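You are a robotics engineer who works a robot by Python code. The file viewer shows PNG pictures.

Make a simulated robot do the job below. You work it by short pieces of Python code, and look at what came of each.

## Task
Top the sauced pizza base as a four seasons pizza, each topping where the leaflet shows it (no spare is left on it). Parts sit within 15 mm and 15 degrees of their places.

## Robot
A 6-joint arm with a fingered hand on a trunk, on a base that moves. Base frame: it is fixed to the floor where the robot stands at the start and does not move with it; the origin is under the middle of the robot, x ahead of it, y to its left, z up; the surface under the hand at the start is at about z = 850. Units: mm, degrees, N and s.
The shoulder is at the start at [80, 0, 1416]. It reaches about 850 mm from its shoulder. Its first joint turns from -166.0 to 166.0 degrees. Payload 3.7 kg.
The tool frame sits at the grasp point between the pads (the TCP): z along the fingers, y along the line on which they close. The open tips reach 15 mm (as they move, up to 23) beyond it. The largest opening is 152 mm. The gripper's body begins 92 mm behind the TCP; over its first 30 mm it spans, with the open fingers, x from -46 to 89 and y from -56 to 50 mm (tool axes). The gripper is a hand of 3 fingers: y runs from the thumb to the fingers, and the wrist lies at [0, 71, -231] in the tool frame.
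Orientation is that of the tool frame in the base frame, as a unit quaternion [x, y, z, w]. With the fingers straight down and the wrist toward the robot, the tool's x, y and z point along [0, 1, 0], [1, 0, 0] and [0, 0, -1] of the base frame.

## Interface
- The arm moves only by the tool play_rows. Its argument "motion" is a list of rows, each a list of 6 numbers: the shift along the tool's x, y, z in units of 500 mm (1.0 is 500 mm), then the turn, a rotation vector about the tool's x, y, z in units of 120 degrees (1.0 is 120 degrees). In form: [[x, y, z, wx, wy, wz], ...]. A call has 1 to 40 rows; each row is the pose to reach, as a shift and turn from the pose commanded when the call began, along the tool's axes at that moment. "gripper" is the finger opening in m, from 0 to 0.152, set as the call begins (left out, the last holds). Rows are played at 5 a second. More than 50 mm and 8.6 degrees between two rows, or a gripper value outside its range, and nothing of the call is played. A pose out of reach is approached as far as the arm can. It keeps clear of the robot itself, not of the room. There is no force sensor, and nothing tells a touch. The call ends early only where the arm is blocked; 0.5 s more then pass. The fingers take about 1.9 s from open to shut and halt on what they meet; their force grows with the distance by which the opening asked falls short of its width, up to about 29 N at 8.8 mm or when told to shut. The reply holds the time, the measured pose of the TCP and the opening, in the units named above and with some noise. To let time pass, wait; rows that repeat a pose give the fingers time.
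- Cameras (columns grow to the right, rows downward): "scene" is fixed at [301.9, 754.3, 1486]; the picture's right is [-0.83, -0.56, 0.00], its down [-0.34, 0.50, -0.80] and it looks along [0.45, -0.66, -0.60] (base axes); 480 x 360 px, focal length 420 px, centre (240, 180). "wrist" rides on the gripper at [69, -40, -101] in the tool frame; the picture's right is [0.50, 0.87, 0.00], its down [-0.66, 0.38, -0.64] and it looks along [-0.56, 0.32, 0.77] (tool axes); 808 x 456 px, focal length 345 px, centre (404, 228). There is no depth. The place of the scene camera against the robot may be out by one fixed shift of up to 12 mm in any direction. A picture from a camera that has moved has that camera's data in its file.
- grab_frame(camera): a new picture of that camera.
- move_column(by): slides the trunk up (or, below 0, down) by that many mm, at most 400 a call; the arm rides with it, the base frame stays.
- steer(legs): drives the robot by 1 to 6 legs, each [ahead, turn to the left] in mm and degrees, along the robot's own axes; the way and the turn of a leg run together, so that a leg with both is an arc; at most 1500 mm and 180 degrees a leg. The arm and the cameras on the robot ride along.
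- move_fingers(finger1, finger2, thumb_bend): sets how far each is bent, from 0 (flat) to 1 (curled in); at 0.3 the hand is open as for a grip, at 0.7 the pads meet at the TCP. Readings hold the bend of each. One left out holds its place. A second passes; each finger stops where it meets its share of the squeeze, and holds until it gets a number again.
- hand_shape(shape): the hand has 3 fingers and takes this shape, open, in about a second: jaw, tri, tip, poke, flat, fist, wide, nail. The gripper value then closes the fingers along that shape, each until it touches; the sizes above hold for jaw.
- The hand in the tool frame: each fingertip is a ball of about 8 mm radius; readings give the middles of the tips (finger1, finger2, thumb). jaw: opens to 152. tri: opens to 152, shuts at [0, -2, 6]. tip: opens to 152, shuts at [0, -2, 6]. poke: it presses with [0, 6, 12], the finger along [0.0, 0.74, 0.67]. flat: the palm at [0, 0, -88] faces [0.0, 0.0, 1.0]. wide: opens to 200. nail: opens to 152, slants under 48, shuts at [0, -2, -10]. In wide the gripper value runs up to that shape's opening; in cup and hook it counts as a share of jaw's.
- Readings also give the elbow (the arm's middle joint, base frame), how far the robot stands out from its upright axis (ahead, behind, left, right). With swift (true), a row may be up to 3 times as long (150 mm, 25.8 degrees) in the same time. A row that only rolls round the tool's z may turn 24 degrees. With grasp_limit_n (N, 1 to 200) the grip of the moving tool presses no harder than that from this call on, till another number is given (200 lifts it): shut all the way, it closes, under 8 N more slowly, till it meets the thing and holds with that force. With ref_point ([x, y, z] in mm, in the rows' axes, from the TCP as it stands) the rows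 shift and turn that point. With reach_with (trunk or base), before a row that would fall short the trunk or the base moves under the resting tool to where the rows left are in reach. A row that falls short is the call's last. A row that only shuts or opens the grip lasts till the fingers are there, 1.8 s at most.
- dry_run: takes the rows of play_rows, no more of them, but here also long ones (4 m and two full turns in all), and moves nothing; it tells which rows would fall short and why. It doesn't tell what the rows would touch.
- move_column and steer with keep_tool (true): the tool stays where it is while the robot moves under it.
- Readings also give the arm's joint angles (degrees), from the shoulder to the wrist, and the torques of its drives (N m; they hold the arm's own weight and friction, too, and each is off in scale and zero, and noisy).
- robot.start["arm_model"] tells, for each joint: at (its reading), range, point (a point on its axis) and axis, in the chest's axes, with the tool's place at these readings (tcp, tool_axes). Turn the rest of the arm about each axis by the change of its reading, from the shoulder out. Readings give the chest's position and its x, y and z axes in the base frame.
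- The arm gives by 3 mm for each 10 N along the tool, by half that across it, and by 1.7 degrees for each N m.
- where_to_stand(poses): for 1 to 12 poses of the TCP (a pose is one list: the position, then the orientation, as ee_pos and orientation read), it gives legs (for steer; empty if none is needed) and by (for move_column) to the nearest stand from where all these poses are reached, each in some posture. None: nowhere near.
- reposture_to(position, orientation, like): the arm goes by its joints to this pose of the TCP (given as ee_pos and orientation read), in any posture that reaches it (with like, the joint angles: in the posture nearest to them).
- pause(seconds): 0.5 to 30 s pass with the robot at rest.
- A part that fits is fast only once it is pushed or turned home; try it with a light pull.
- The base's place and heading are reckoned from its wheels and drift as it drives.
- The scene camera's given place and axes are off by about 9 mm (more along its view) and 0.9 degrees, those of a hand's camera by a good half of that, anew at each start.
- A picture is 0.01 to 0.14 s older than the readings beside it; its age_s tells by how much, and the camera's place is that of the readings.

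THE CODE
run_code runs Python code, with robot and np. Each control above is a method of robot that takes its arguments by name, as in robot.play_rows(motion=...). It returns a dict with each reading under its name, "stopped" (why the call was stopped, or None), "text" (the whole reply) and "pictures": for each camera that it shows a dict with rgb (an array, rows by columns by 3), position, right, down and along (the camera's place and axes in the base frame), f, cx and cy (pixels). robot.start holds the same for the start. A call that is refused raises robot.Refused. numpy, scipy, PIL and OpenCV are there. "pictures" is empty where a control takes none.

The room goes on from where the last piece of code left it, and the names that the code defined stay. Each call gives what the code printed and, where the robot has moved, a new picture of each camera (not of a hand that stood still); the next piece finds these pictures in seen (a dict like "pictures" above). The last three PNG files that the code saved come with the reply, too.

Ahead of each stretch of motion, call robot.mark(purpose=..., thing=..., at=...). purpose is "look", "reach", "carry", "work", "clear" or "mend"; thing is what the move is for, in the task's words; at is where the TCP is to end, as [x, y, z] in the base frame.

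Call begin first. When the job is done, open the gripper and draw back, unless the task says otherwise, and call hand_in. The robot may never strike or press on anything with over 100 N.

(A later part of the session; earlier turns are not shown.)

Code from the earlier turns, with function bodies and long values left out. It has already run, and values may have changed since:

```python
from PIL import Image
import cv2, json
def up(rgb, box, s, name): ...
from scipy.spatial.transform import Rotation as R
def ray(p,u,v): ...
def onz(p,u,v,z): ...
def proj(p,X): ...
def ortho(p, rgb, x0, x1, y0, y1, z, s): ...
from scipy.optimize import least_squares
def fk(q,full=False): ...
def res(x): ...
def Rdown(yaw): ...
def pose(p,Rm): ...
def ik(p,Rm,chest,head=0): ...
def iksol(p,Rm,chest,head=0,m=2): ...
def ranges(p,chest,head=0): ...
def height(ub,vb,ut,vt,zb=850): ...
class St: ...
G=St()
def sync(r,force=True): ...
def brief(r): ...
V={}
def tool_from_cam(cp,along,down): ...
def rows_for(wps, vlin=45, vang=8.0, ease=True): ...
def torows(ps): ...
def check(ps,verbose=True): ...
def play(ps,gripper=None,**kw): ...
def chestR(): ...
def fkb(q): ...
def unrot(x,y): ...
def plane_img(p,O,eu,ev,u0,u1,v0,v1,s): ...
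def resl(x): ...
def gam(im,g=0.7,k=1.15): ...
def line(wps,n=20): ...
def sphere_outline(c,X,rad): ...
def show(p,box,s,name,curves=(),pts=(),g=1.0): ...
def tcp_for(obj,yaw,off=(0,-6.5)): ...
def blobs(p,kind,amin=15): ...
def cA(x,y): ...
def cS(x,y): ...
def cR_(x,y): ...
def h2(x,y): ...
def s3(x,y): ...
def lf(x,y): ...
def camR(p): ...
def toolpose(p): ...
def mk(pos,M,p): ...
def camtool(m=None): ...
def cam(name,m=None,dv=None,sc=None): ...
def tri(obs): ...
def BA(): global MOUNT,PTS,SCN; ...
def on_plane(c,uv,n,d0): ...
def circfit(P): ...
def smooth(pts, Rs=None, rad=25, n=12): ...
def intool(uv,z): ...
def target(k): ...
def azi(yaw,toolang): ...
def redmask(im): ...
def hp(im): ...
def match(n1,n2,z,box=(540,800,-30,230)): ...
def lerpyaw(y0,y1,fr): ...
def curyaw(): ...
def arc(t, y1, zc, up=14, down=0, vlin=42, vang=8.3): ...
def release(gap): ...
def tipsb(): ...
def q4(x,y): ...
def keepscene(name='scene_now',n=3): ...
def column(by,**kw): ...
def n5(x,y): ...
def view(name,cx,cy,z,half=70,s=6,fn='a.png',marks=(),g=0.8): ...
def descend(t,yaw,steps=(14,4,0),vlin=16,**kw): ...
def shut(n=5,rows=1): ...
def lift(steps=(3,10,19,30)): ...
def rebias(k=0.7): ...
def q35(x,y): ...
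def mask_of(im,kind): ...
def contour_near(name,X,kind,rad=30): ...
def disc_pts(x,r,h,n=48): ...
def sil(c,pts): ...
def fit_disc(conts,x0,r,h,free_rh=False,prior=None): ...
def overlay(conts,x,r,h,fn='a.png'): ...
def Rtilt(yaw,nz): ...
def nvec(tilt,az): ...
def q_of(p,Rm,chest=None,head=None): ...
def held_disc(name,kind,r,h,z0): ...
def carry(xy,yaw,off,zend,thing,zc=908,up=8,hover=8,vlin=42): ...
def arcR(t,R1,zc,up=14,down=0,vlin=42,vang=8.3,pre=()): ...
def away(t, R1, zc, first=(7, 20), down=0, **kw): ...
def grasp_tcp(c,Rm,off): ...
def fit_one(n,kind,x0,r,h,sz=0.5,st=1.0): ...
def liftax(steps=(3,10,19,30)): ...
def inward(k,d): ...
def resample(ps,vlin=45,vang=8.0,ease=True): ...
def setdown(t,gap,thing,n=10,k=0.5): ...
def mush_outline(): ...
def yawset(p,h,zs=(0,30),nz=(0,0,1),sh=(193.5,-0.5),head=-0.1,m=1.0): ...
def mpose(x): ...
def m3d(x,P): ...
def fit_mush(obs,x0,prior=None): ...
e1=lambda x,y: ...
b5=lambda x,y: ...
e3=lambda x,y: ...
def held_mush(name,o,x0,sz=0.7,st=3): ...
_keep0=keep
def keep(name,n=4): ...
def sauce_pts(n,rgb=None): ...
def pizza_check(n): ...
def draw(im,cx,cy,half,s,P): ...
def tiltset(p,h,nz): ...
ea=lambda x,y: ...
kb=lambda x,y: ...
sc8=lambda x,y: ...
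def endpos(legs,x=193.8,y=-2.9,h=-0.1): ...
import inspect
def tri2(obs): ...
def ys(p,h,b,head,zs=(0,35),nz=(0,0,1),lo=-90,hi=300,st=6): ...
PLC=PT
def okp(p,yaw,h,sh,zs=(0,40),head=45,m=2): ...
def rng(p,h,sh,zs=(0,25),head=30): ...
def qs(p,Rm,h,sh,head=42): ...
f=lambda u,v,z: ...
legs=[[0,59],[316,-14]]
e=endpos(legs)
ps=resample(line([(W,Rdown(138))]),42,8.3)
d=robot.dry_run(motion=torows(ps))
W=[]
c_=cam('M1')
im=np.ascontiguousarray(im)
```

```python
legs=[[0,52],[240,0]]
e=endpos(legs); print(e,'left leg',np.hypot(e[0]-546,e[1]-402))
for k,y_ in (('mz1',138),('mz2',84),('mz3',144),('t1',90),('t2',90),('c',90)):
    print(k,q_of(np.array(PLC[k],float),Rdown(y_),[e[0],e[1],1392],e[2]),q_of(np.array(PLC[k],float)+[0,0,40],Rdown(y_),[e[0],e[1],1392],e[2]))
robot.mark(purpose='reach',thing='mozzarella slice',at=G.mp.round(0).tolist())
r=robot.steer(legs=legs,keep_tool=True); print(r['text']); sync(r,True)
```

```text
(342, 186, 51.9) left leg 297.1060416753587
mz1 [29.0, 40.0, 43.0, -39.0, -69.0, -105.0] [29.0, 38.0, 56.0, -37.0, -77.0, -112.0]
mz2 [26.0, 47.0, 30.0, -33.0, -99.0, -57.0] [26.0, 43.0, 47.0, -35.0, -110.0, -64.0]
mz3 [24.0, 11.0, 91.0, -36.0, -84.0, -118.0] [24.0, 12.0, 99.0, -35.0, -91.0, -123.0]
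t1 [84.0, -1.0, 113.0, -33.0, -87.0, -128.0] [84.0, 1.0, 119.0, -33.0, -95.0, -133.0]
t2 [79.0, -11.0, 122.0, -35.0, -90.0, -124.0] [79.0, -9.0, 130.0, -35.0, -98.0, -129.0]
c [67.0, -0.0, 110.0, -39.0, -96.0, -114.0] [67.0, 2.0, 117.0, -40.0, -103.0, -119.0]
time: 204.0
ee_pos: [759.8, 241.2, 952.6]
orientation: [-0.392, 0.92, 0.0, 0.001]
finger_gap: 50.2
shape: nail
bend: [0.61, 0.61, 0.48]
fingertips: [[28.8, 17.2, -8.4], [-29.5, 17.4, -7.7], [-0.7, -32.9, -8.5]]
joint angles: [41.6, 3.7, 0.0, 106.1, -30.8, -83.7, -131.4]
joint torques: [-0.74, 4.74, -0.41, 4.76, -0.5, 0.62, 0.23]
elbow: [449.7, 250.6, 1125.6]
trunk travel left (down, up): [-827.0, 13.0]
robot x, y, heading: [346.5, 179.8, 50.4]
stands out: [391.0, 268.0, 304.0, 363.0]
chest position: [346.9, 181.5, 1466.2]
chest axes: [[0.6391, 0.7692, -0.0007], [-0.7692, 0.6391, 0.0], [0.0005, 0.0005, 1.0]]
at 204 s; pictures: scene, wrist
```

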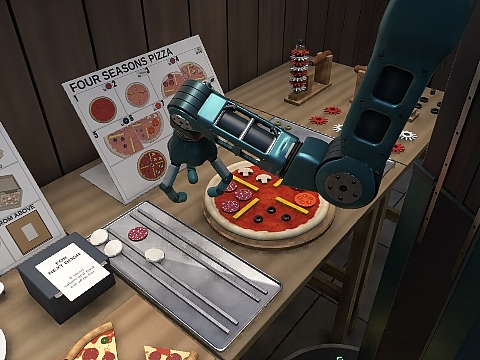

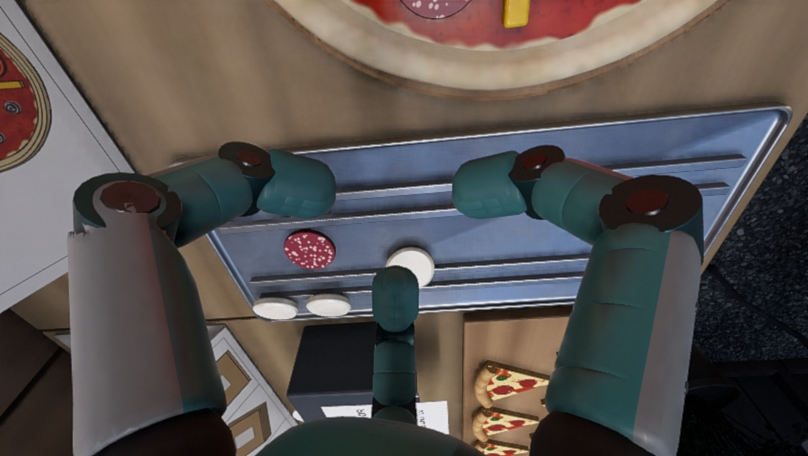

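```python
keep('M2',6)
def yawof(Rm): return np.degrees(np.arctan2(Rm[1,1],Rm[0,1]))
for n in ('M1','M2'): print(V[n]['tp'][0].round(1),yawof(V[n]['tp'][1]).round(2),V[n]['tp'][1][:,2].round(4))
def lk(n1,n2,mask):
    g1=cv2.cvtColor(V[n1]['rgb'],cv2.COLOR_RGB2GRAY); g2=cv2.cvtColor(V[n2]['rgb'],cv2.COLOR_RGB2GRAY)
    p1=cv2.goodFeaturesToTrack(g1,300,0.02,6,mask=mask)
    p2,s_,er=cv2.calcOpticalFlowPyrLK(g1,g2,p1,None,winSize=(15,15),maxLevel=2)
    ok=s_.ravel()>0; return p1[ok,0]+0.5,p2[ok,0]+0.5
mask=np.zeros((456,808),np.uint8)
for (u0,v0,u1,v1) in [(390,0,560,45),(740,95,805,200),(245,228,365,325),(470,355,545,450),(400,240,445,262)]: mask[v0:v1,u0:u1]=255
p1,p2=lk('M1','M2',mask)
zz=np.where(p1[:,1]<50,876,858.)
X1=np.array([onz(cam('M1'),u,v,z) for (u,v),z in zip(p1,zz)]); X2=np.array([onz(cam('M2'),u,v,z) for (u,v),z in zip(p2,zz)])
P0=np.array([760,300.])
def rz(a): a=np.radians(a); return np.array([[np.cos(a),-np.sin(a)],[np.sin(a),np.cos(a)]])
fit=least_squares(lambda x:(proj(cam('M1'),np.c_[(X2[:,:2]-P0)@rz(x[2]).T+P0+x[:2],X2[:,2]+x[3]])-p1).ravel(),[0,0,0,0],loss='soft_l1',f_scale=0.5)
print(len(p1),fit.x.round(2),np.median(np.abs(fit.fun)),np.abs(fit.fun).max())
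```

```text
[753.3 257.9 954.2] 137.69 [ 0.003  -0.0022 -1.    ]
[759.3 241.9 953.1] 136.16 [ 0.0011  0.0006 -1.    ]
122 [-8.79 16.52  1.79  0.58] 0.08273871459864779 8.225768278475925
at 204 s; pictures: none, as the robot has not moved
```

```python
class _D: pass
DRF=_D(); DRF.R=R.from_euler('z',1.79,degrees=True).as_matrix(); DRF.a=1.79
DRF.t=np.r_[P0+fit.x[:2],0]-DRF.R@np.r_[P0,0]
def T_(p): return DRF.R@np.array(p,float)+DRF.t
def Ti(p): return DRF.R.T@(np.array(p,float)-DRF.t)
def sync(r,force=True):
    G.r=r
    G.mp=T_(r['ee_pos']); G.mR=DRF.R@R.from_quat(r['orientation']).as_matrix()
    G.chest=T_(r['chest position']); G.head=r['robot x, y, heading'][2]+DRF.a
    if force: G.p=G.mp.copy(); G.R=G.mR.copy()
def brief(r):
    print('t',r['time'],'stopped',r['stopped'],'pos',G.mp.round(1),'yaw %.1f'%yawof(G.mR),'z',G.mR[:,2].round(3),'gap',r['finger_gap'],'bend',r['bend'],'\n   tips',r['fingertips'],'q',r['joint angles'],'chest',G.chest.round(1))
def keep(name,n=4):
    p=_keep0(name,n); p['position']=T_(p['position'])
    for k in ('right','down','along'): p[k]=DRF.R@p[k]
    cam(name); return p
if not hasattr(DRF,'mark0'): MARK0=robot.mark
def mark(purpose,thing,at): return robot.mark(purpose=purpose,thing=thing,at=Ti(at).round(0).tolist())
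def carry(xy,yaw,off,zend,thing,zc=908,up=8,hover=8,vlin=42):
    t=tcp_for([*xy,zend+hover],yaw,off)
    mark('carry',thing,t-[0,0,hover])
    ps=arc(t,yaw,zc,up=up,down=8,vlin=vlin); assert check(ps)==0
    d=robot.dry_run(motion=torows(ps)); assert 'every row' in d['text'], d['text']
    r=play(ps); return t-[0,0,hover]
def setdown(t,gap,thing,n=10,k=0.5):
    rebias(k); Rm=G.R.copy(); t=np.array(t,float)
    r=play([(t+[0,0,2.5],Rm),(t,Rm)]); print(r['joint torques'])
    mark('clear',thing,t+[0,0,20])
    r=play([(G.p.copy(),G.R.copy())],gripper=gap,grasp_limit_n=n); print(r['joint torques'])
sync(G.r,True); print(G.mp,G.chest,G.head,yawof(G.mR))
for h_ in (1380,1390,1400,1410):
    ch=[*G.chest[:2],h_]
    print(h_,[ (k,q_of(np.array(PLC[k],float)+[0,0,dz],Rdown(y_),ch,G.head)) for k,y_,dz in (('mz1',136,-3),('mz2',84,-3),('mz2',84,45))])
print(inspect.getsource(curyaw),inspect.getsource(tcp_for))
```

```text
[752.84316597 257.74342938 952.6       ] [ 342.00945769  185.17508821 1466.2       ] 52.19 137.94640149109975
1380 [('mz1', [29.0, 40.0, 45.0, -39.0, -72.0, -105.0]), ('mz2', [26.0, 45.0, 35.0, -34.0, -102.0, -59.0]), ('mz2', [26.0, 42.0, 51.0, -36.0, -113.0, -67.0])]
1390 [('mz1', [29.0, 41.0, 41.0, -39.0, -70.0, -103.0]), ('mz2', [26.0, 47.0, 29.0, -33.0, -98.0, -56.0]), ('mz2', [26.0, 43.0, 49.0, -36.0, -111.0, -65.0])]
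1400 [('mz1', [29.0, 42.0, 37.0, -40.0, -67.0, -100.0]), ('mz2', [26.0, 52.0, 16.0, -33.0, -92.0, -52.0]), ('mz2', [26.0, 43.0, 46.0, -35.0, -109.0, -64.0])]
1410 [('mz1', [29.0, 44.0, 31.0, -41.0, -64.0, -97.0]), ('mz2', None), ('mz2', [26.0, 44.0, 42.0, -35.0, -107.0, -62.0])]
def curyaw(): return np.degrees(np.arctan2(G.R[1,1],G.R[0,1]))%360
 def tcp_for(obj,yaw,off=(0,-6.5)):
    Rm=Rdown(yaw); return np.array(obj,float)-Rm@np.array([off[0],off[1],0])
at 204 s; pictures: none, as the robot has not moved
```

```python
mark('reach','mozzarella slice',[904,398,857])
r=robot.move_column(by=-80,keep_tool=True); sync(r,True); brief(r)
G.R=Rdown(yawof(G.mR))
t=np.array([904,396,897.])
ps=arc(t,140,945,up=0,down=20); print(len(ps),check(ps))
d=robot.dry_run(motion=torows(ps)); print(d['text']); assert 'every row' in d['text']
r=play(ps)
keep('M3'); keepscene()
view('M3',885,410,866,half=75,s=6,fn='a.png',marks=[(899.4,407.3,20.5),(851.5,414,20.5)])
```

```text
t 205.8 stopped None pos [751.7 258.  953.2] yaw 137.9 z [ 0.004  0.002 -1.   ] gap 50.2 bend [0.61, 0.61, 0.48] 
   tips [[28.8, 17.2, -8.4], [-29.5, 17.4, -7.7], [-0.7, -32.9, -8.5]] q [41.6, 8.3, 0.0, 118.3, -31.0, -98.1, -139.9] chest [ 341.2  183.2 1388. ]
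8 0
every row is in reach
fingertips at the last pose, as now bent (base frame): [[884.0, 364.0, 905.0], [923.0, 408.0, 905.0], [941.0, 353.0, 906.0]]
t 207.6 stopped None pos [903.1 396.5 898.6] yaw 139.9 z [-0.002 -0.001 -1.   ] gap 50.2 bend [0.61, 0.61, 0.48] 
   tips [[28.8, 17.2, -8.4], [-29.5, 17.4, -7.7], [-0.7, -32.9, -8.5]] q [29.1, 37.4, 0.0, 57.9, -35.9, -77.4, -114.7] chest [ 340.9  182.8 1388.1]
   err [-0.9  0.5  1.6] 0.1 deg
at 208 s; pictures: scene, wrist, a.png
```

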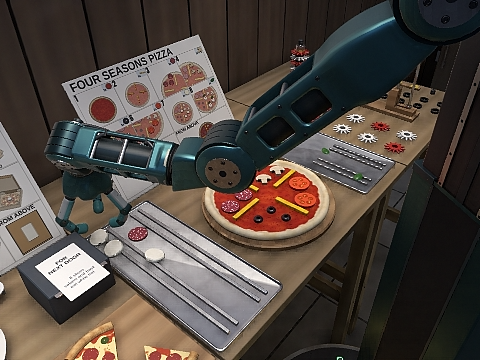

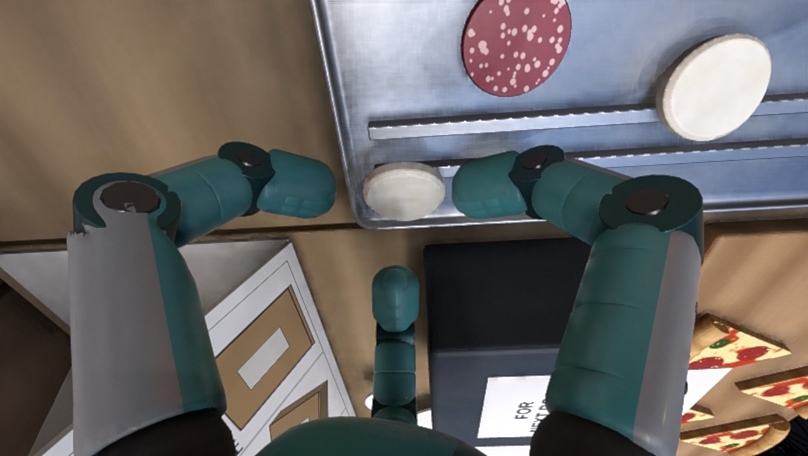

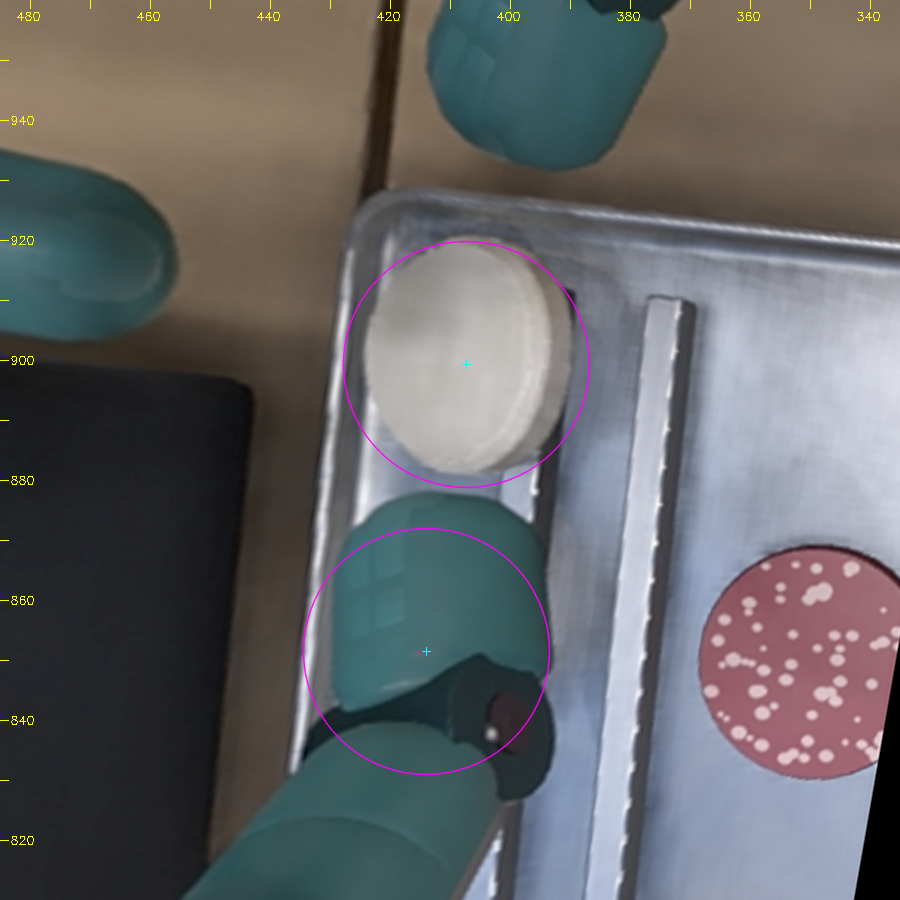

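```python
show(V['M3'],(330,100,490,280),6,'a.png')
```

```text
at 208 s; pictures: a.png
```

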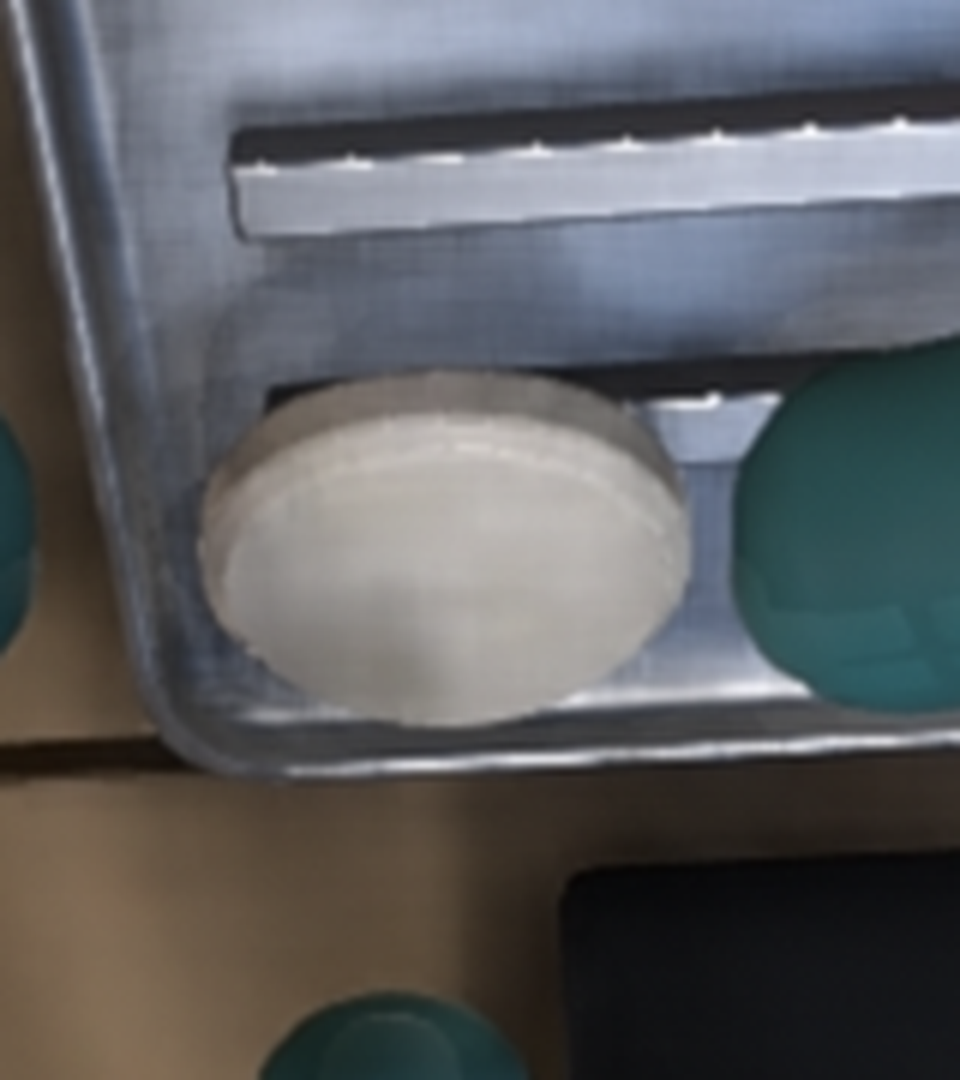

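```python
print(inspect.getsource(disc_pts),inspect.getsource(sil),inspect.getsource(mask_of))
_mask0=mask_of
def mask_of(im,kind):
    if kind=='moz':
        a=im.astype(float); r_,g_,b_=a[...,0],a[...,1],a[...,2]
        return ((r_>=b_-1)&(a.mean(2)>75)&((r_-b_)<0.2*r_)&(np.abs(r_-g_)<0.08*r_+3)).astype(np.uint8)*255
    return _mask0(im,kind)
Pm=np.array([(200,545),(215,485),(260,420),(340,385),(450,370),(560,382),(635,415),(678,475),(691,545),(665,610),(600,680),(540,712),(450,728),(370,718),(300,688),(240,635),(212,590)])/6+[330,100]-0.0
C2=contour_near('M2',[899,407,866],'moz'); C3_=contour_near('M3',[769,380,866],'moz')
show(V['M2'],(235,270,365,335),9,'a.png',pts=C2[::3])
show(V['M3'],(640,20,790,150),7,'b.png',pts=C3_[::5])
for u,v in [(330+568/6,100+875/6)]: print('box corner',onz(cam('M3'),u,v,850).round(1))
print('box wall',onz(cam('M3'),580,237,850).round(1))
```

```text
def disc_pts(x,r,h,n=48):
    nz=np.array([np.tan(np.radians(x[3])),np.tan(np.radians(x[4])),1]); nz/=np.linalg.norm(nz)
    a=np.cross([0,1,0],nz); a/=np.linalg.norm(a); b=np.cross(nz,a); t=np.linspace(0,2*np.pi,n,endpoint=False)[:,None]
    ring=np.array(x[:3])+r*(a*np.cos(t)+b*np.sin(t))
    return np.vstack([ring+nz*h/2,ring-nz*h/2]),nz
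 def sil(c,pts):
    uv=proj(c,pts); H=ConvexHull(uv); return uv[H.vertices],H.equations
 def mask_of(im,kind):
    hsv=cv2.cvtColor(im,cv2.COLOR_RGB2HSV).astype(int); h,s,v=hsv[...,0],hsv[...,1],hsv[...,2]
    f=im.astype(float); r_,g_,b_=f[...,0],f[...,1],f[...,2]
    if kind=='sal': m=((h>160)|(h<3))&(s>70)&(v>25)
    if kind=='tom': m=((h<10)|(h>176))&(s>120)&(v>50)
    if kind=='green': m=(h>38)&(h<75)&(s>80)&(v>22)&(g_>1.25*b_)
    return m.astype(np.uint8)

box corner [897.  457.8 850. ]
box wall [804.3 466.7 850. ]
at 208 s; pictures: a.png, b.png
```

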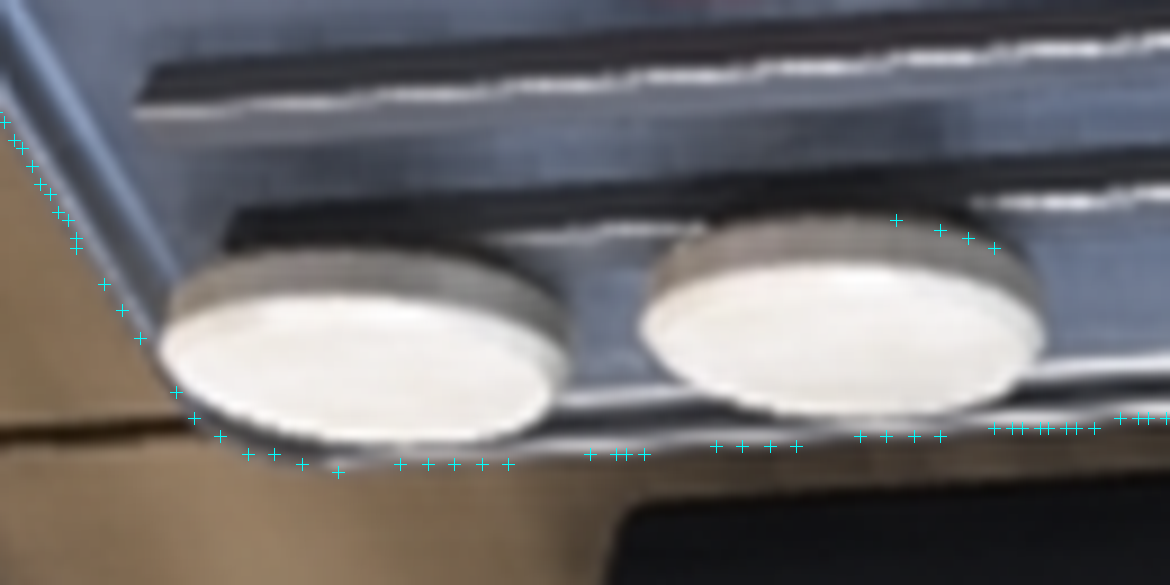

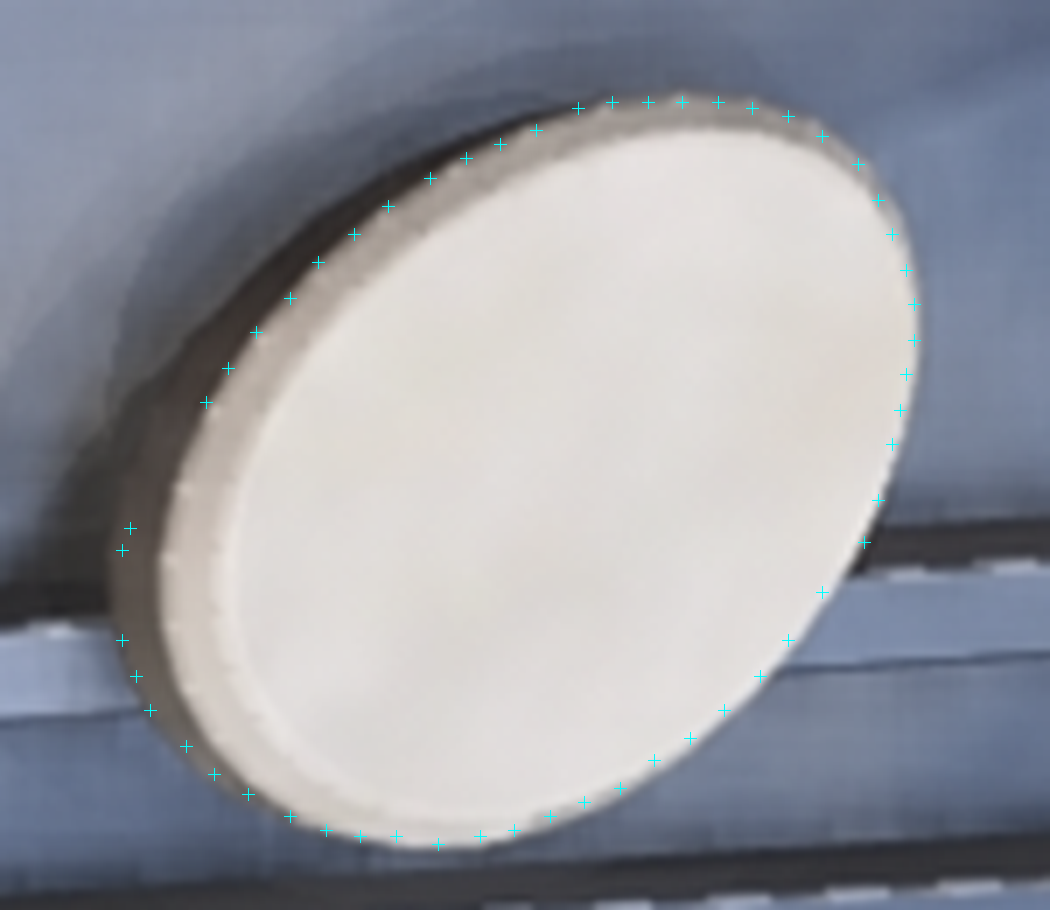

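```python
def moz_pts(x,r0=20.0,dr=2.0,h=8.0,n=48):
    nz=np.array([np.tan(np.radians(x[3])),np.tan(np.radians(x[4])),1]); nz/=np.linalg.norm(nz)
    a=np.cross([0,1,0],nz); a/=np.linalg.norm(a); b=np.cross(nz,a); t=np.linspace(0,2*np.pi,n,endpoint=False)[:,None]
    u=(a*np.cos(t)+b*np.sin(t)); c0=np.array(x[:3])
    return np.vstack([c0+(r0-dr)*u+nz*h/2,c0+r0*u+nz*h*0.15,c0+r0*u-nz*h*0.15,c0+(r0-dr)*u-nz*h/2]),nz
def fit_moz(conts,x0,shape=(20,2,8),free=False,floor=None,cams=None,prior=None):
    def f(x):
        sh=x[5:8] if free else shape
        pts,_=moz_pts(x,*sh); out=[]
        for n,P in conts.items():
            _,E=sil(cam(n) if cams is None else cams[n],pts); out.append((P@E[:,:2].T+E[:,2]).max(1)*np.sqrt(20/len(P)))
        if free: out.append([(x[6]-2)/0.5,(x[7]-8)/2])
        if floor is not None: out.append([(pts[:,2].min()-floor)/1.0])
        if prior is not None: out.append(prior(x))
        return np.concatenate(out)
    s=least_squares(f,list(x0)+(list(shape) if free else []),loss='soft_l1',f_scale=0.5); return s.x,np.std(s.fun)
Pa=np.array([(160,350),(170,300),(230,262),(330,247),(440,255),(520,280),(562,315),(571,360),(545,412),(480,438),(400,447),(310,436),(230,412),(180,380)])/9+[235,270]
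Pb=np.array([(640,325),(650,280),(690,240),(770,216),(860,211),(950,226),(1015,262),(1045,330),(1025,375),(960,408),(880,418),(790,412),(710,390),(660,358)])/9+[235,270]
x1,e_=fit_moz({'M3':Pm,'M2':Pa},[900,406,863,2,18],free=True,floor=852.5); print(x1.round(1),e_)
MSH=tuple(x1[5:8])
x2,e_=fit_moz({'M2':Pb},[852,413,863,2,18],shape=MSH,floor=852.5); print(x2.round(1),e_)
P3=np.array([(108,590),(125,490),(170,390),(250,285),(340,205),(460,135),(580,100),(700,92),(800,118),(875,185),(915,290),(912,390),(880,505),(825,600),(730,715),(620,797),(520,835),(430,849),(330,835),(240,795),(165,725),(120,650)])/7+[640,20]
x3,e_=fit_moz({'M3':P3},[769,381,862,-2,-16],shape=MSH,floor=852.5); print(x3.round(1),e_)
show(V['M3'],(330,100,490,280),6,'a.png',curves=[sil(cam('M3'),moz_pts(x1,*MSH)[0])[0],proj(cam('M3'),moz_pts(x1,*MSH)[0][:48])])
```

```text
[901.5 410.3 860.    3.6  12.6  20.6   2.1   7.3] 10.784331389362666
[865.3 396.6 860.9   2.   15.2] 0.23286471312356072
[768.1 382.5 860.2   0.3 -14.8] 0.8712452927173923
at 208 s; pictures: a.png
```

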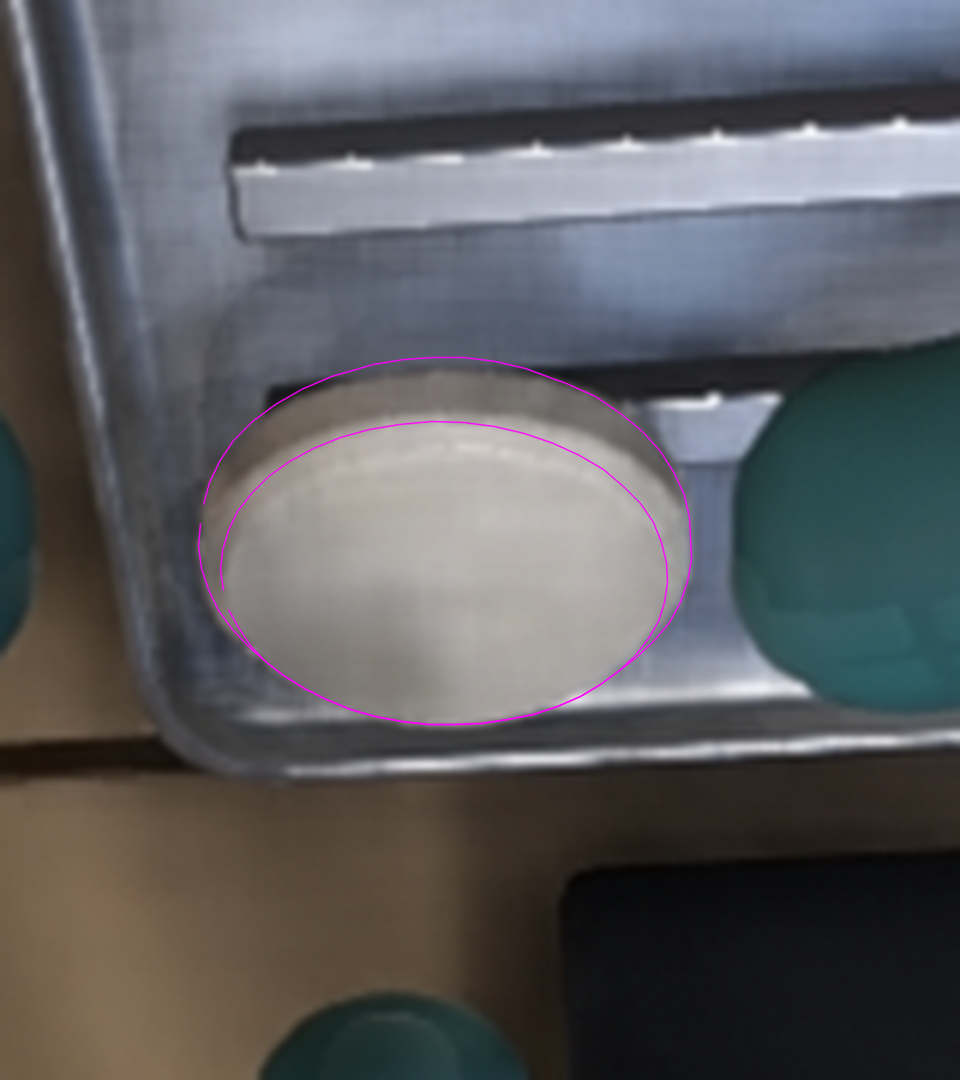

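```python
t_,R_=V['M2']['tp']; V['M2']['tp']=(T_(t_),DRF.R@R_)
x1,e_=fit_moz({'M3':Pm,'M2':Pa},[900,406,863,2,18],free=True,floor=852.5); print(x1.round(1),e_)
x1b,e_=fit_moz({'M3':Pm},[900,406,863,2,18],free=True,floor=852.5); print(x1b.round(1),e_)
x3b,e_=fit_moz({'M3':P3},[769,381,862,-2,-16],free=True,floor=852.5); print(x3b.round(1),e_)
MSH=(20.0,2.0,7.5)
x2,e_=fit_moz({'M2':Pb},[852,413,863,2,18],shape=MSH,floor=852.5); print(x2.round(1),e_)
show(V['M3'],(330,100,490,280),6,'a.png',curves=[sil(cam('M3'),moz_pts(x1b,*x1b[5:])[0])[0],proj(cam('M3'),moz_pts(x1b,*x1b[5:])[0][:48])])
view('M3',900,405,858,half=50,s=9,fn='b.png',marks=[(*x1b[:2],20)])
```

```text
[901.  408.1 863.7   1.9  17.3  20.    2.    8.4] 0.7353332572450424
[901.3 410.3 860.4   1.1  13.3  20.4   2.1   7.5] 0.6539704182176009
[768.6 382.  860.9   0.9 -15.5  20.4   2.3   7.5] 0.7489984232483644
[853.4 416.1 861.    1.   14.8] 0.3500618433205515
at 208 s; pictures: a.png, b.png
```

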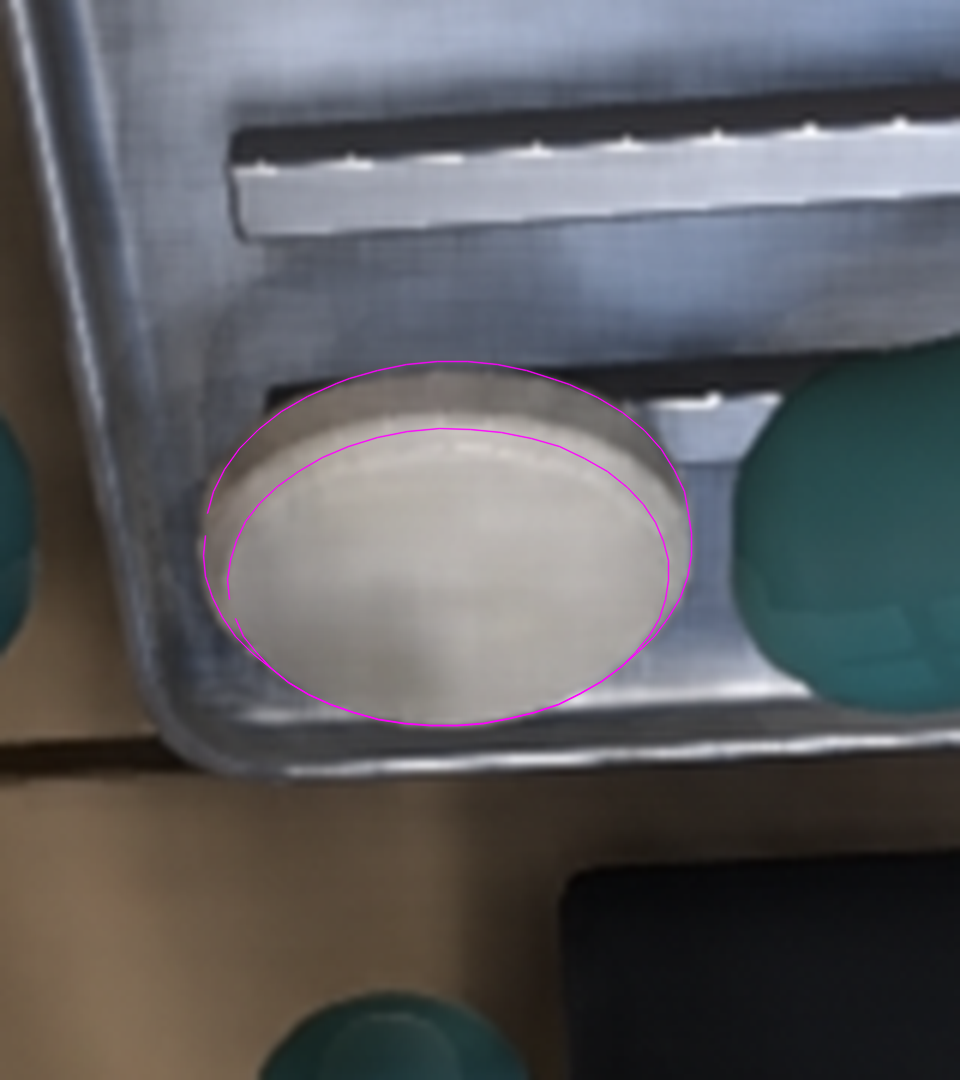

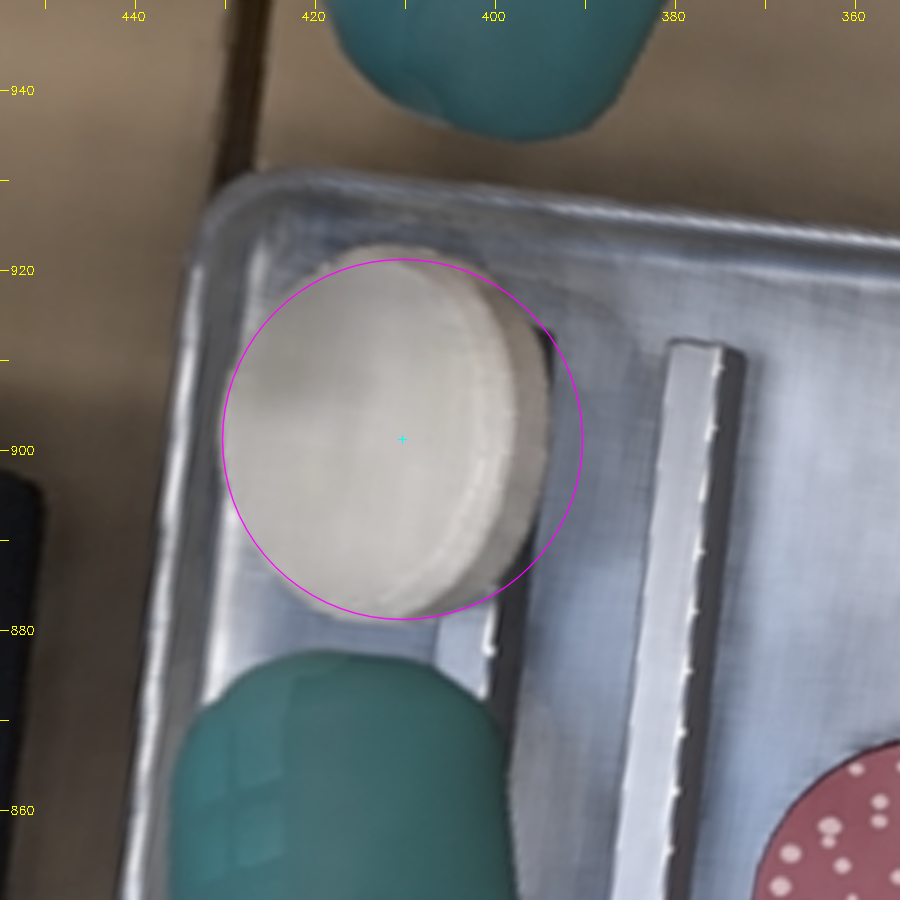

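```python
def yline(n,u,v,z): 
    X=onz(cam(n),u,v,z); return X[1]+ (X[0]-890)*0.1016, X[0]
for z in (852,854,856,858,860,862):
    print(z,'rim M3',np.round(yline('M3',330+600/6,100+757/6,z),1),'M2',np.round(yline('M2',235+600/9,270+444/9,z),1),
      '| railC near top edge M3',np.round(yline('M3',330+540/6,100+150/6,z),1),'M2',np.round(yline('M2',235+430/9,270+98/9,z),1),
      '| railD M3',np.round(yline('M3',330+710/6,100+402/6,z),1),np.round(yline('M3',330+710/6,100+462/6,z),1))
cs=cam('scene_now'); 
print('box top corner',[onz(cam('M3'),431,350,z).round(1) for z in (915,920,924,928)],[onz(cam('M2'),288,394,z).round(1) for z in (915,920,924,928)])
```

```text
852 rim M3 [441.4 891.8] M2 [443.2 893.8] | railC near top edge M3 [379.9 888.7] M2 [384.6 887.8] | railD M3 [403.2 877.8] [409.1 878.3]
854 rim M3 [439.8 891.7] M2 [440.5 892.2] | railC near top edge M3 [379.1 888.7] M2 [382.5 886.2] | railD M3 [402.  877.9] [407.8 878.4]
856 rim M3 [438.1 891.6] M2 [437.8 890.7] | railC near top edge M3 [378.2 888.6] M2 [380.3 884.7] | railD M3 [400.8 878. ] [406.6 878.5]
858 rim M3 [436.4 891.5] M2 [435.1 889.1] | railC near top edge M3 [377.3 888.6] M2 [378.2 883.2] | railD M3 [399.7 878.1] [405.3 878.6]
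860 rim M3 [434.8 891.4] M2 [432.4 887.5] | railC near top edge M3 [376.5 888.5] M2 [376.  881.7] | railD M3 [398.5 878.1] [404.1 878.7]
862 rim M3 [433.1 891.3] M2 [429.7 886. ] | railC near top edge M3 [375.6 888.5] M2 [373.9 880.2] | railD M3 [397.3 878.2] [402.8 878.7]
box top corner [array([898. , 466.4, 915. ]), array([897.3, 458. , 920. ]), array([896.7, 451.3, 924. ]), array([896.1, 444.6, 928. ])] [array([902. , 467.7, 915. ]), array([896.1, 457.7, 920. ]), array([891.4, 449.7, 924. ]), array([886.7, 441.7, 928. ])]
at 208 s; pictures: none, as the robot has not moved
```

```python
rebias(0.5)
mark('reach','mozzarella slice',[906,404.5,857])
r=descend([906.3,404.3,857.3],141.5,steps=(16,5,0)); print(r['joint torques'])
keep('M4')
show(V['M4'],(230,110,560,330),4,'a.png',curves=[sil(cam('M4'),moz_pts([901,409,862.4,1.5,16],*MSH)[0])[0],sil(cam('M4'),moz_pts([853,415,862.4,1.5,16],*MSH)[0])[0]],g=0.8)
keepscene(); show(V['scene_now'],(30,170,170,290),9,'b.png')
```

```text
t 208.7 stopped None pos [908.6 404.3 858.9] yaw 141.3 z [ 0.  0. -1.] gap 49.6 bend [0.61, 0.61, 0.48] 
   tips [[28.8, 17.2, -8.4], [-27.2, 16.2, -9.5], [-0.3, -32.1, -8.3]] q [28.8, 40.6, 0.0, 42.9, -37.9, -67.2, -108.1] chest [ 341.1  184.7 1389.6]
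   err [ 2.3 -0.   1.6] 0.2 deg
[-0.17, 10.93, -0.81, 3.11, -0.6, 0.34, 0.24]
at 209 s; pictures: scene, wrist, a.png, b.png
```

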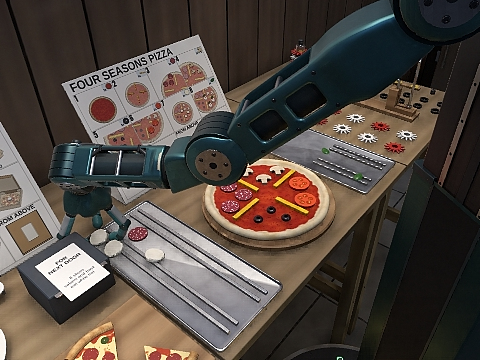

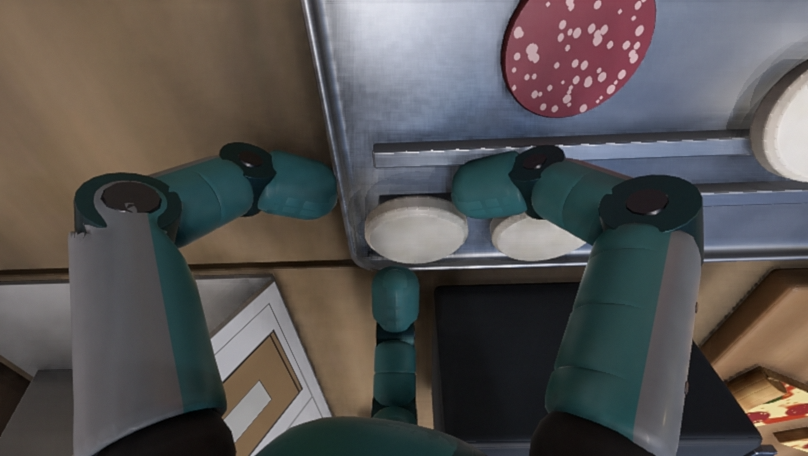

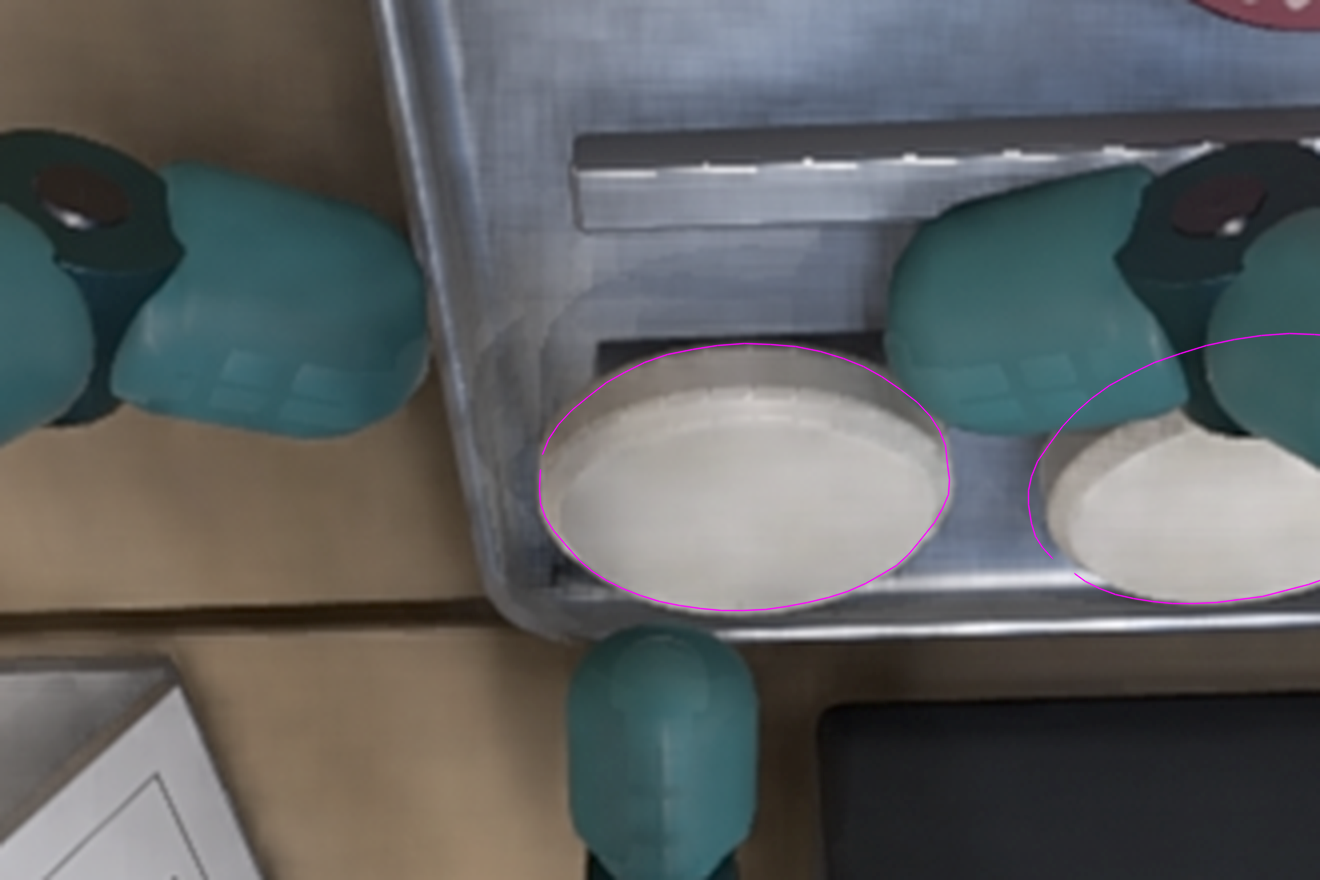

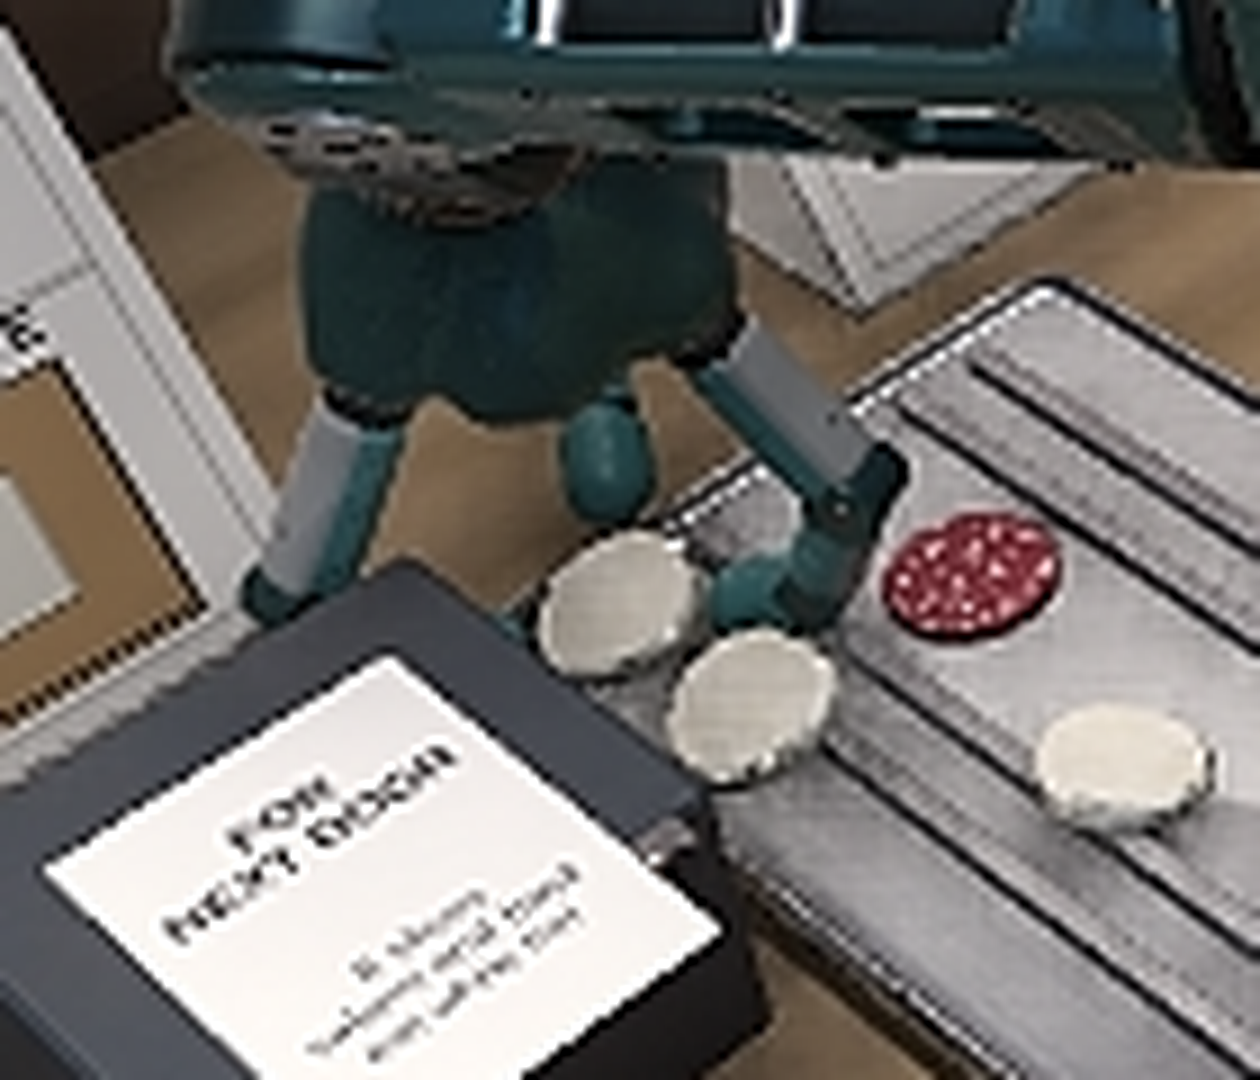

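```python
a_=V['M3']['rgb'][255:345,360:430]; b_=V['M4']['rgb'][255:345,360:430]
Image.fromarray(gam(np.hstack([a_,b_]),0.7,1.0)).resize((1400,900),Image.LANCZOS).save('a.png')
print(tipsb().round(1), V['M4']['tp'][0])
r=robot.grab_frame(camera='wrist'); print({k:r[k] for k in r if k in('ee_pos','fingertips','bend','joint torques')})
```

```text
[[877.2 392.5 867.3]
 [913.  435.6 868.4]
 [933.9 384.5 867.2]] [908.73360002 404.18562082 858.42390385]
{}
at 209 s; pictures: a.png
```

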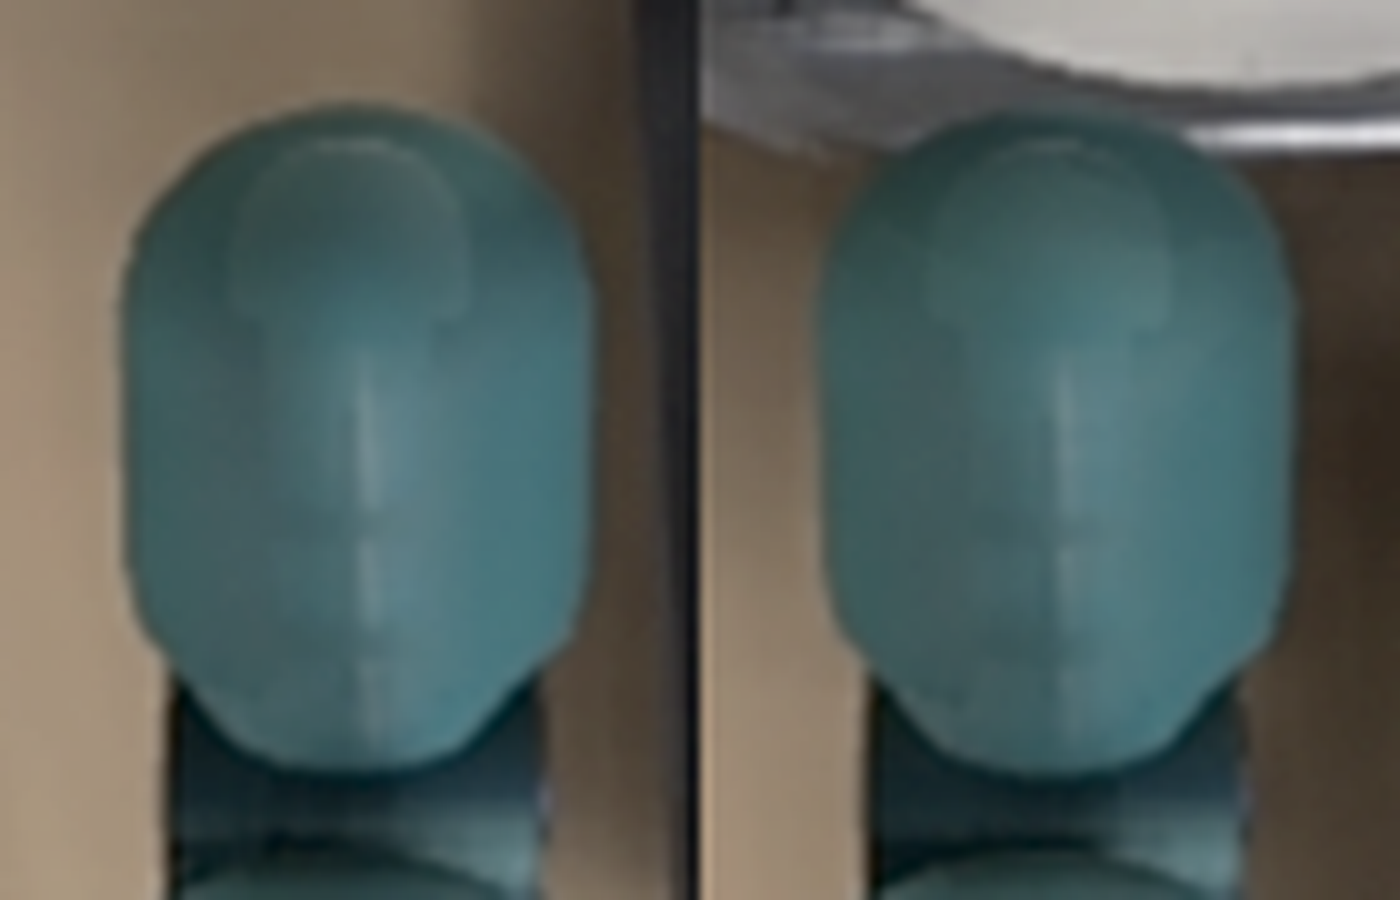

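```python
r=play([(np.array([904.5,404.0,855.3]),Rdown(141))]); print(r['joint torques'])
r=play([(np.array([903.8,402.6,855.3]),Rdown(140.3)),(np.array([903.5,401.5,855.3]),Rdown(139.8)),(np.array([903.5,401.5,855.3]),Rdown(139.8))],gripper=0,grasp_limit_n=5); print(r['joint torques'])
keep('M5'); show(V['M5'],(230,110,560,330),4,'a.png',g=0.8)
keepscene(); show(V['scene_now'],(30,170,170,290),9,'b.png')
```

```text
t 209.5 stopped None pos [908.1 404.5 858.6] yaw 141.3 z [ 0.004  0.002 -1.   ] gap 49.5 bend [0.61, 0.61, 0.48] 
   tips [[28.8, 17.2, -8.4], [-27.2, 16.2, -9.5], [-0.3, -32.1, -8.7]] q [28.6, 40.2, 0.0, 43.7, -38.0, -67.3, -108.0] chest [ 341.1  184.6 1389.5]
   err [3.6 0.5 3.3] 0.4 deg
[-1.36, 9.36, -0.4, 2.58, -0.13, -0.14, 0.13]
t 210.6 stopped None pos [905.  401.9 855.7] yaw 140.1 z [ 0.008  0.002 -1.   ] gap 39.2 bend [0.63, 0.64, 0.55] 
   tips [[25.9, 14.6, -10.0], [-25.5, 15.0, -10.8], [0.2, -22.8, -9.9]] q [28.6, 39.5, 0.0, 44.6, -38.3, -68.2, -106.9] chest [ 341.7  184.3 1389.1]
   err [1.5 0.4 0.4] 0.5 deg
[-0.93, 9.79, -0.31, 3.37, -0.25, -0.05, 0.1]
at 211 s; pictures: scene, wrist, a.png, b.png
```

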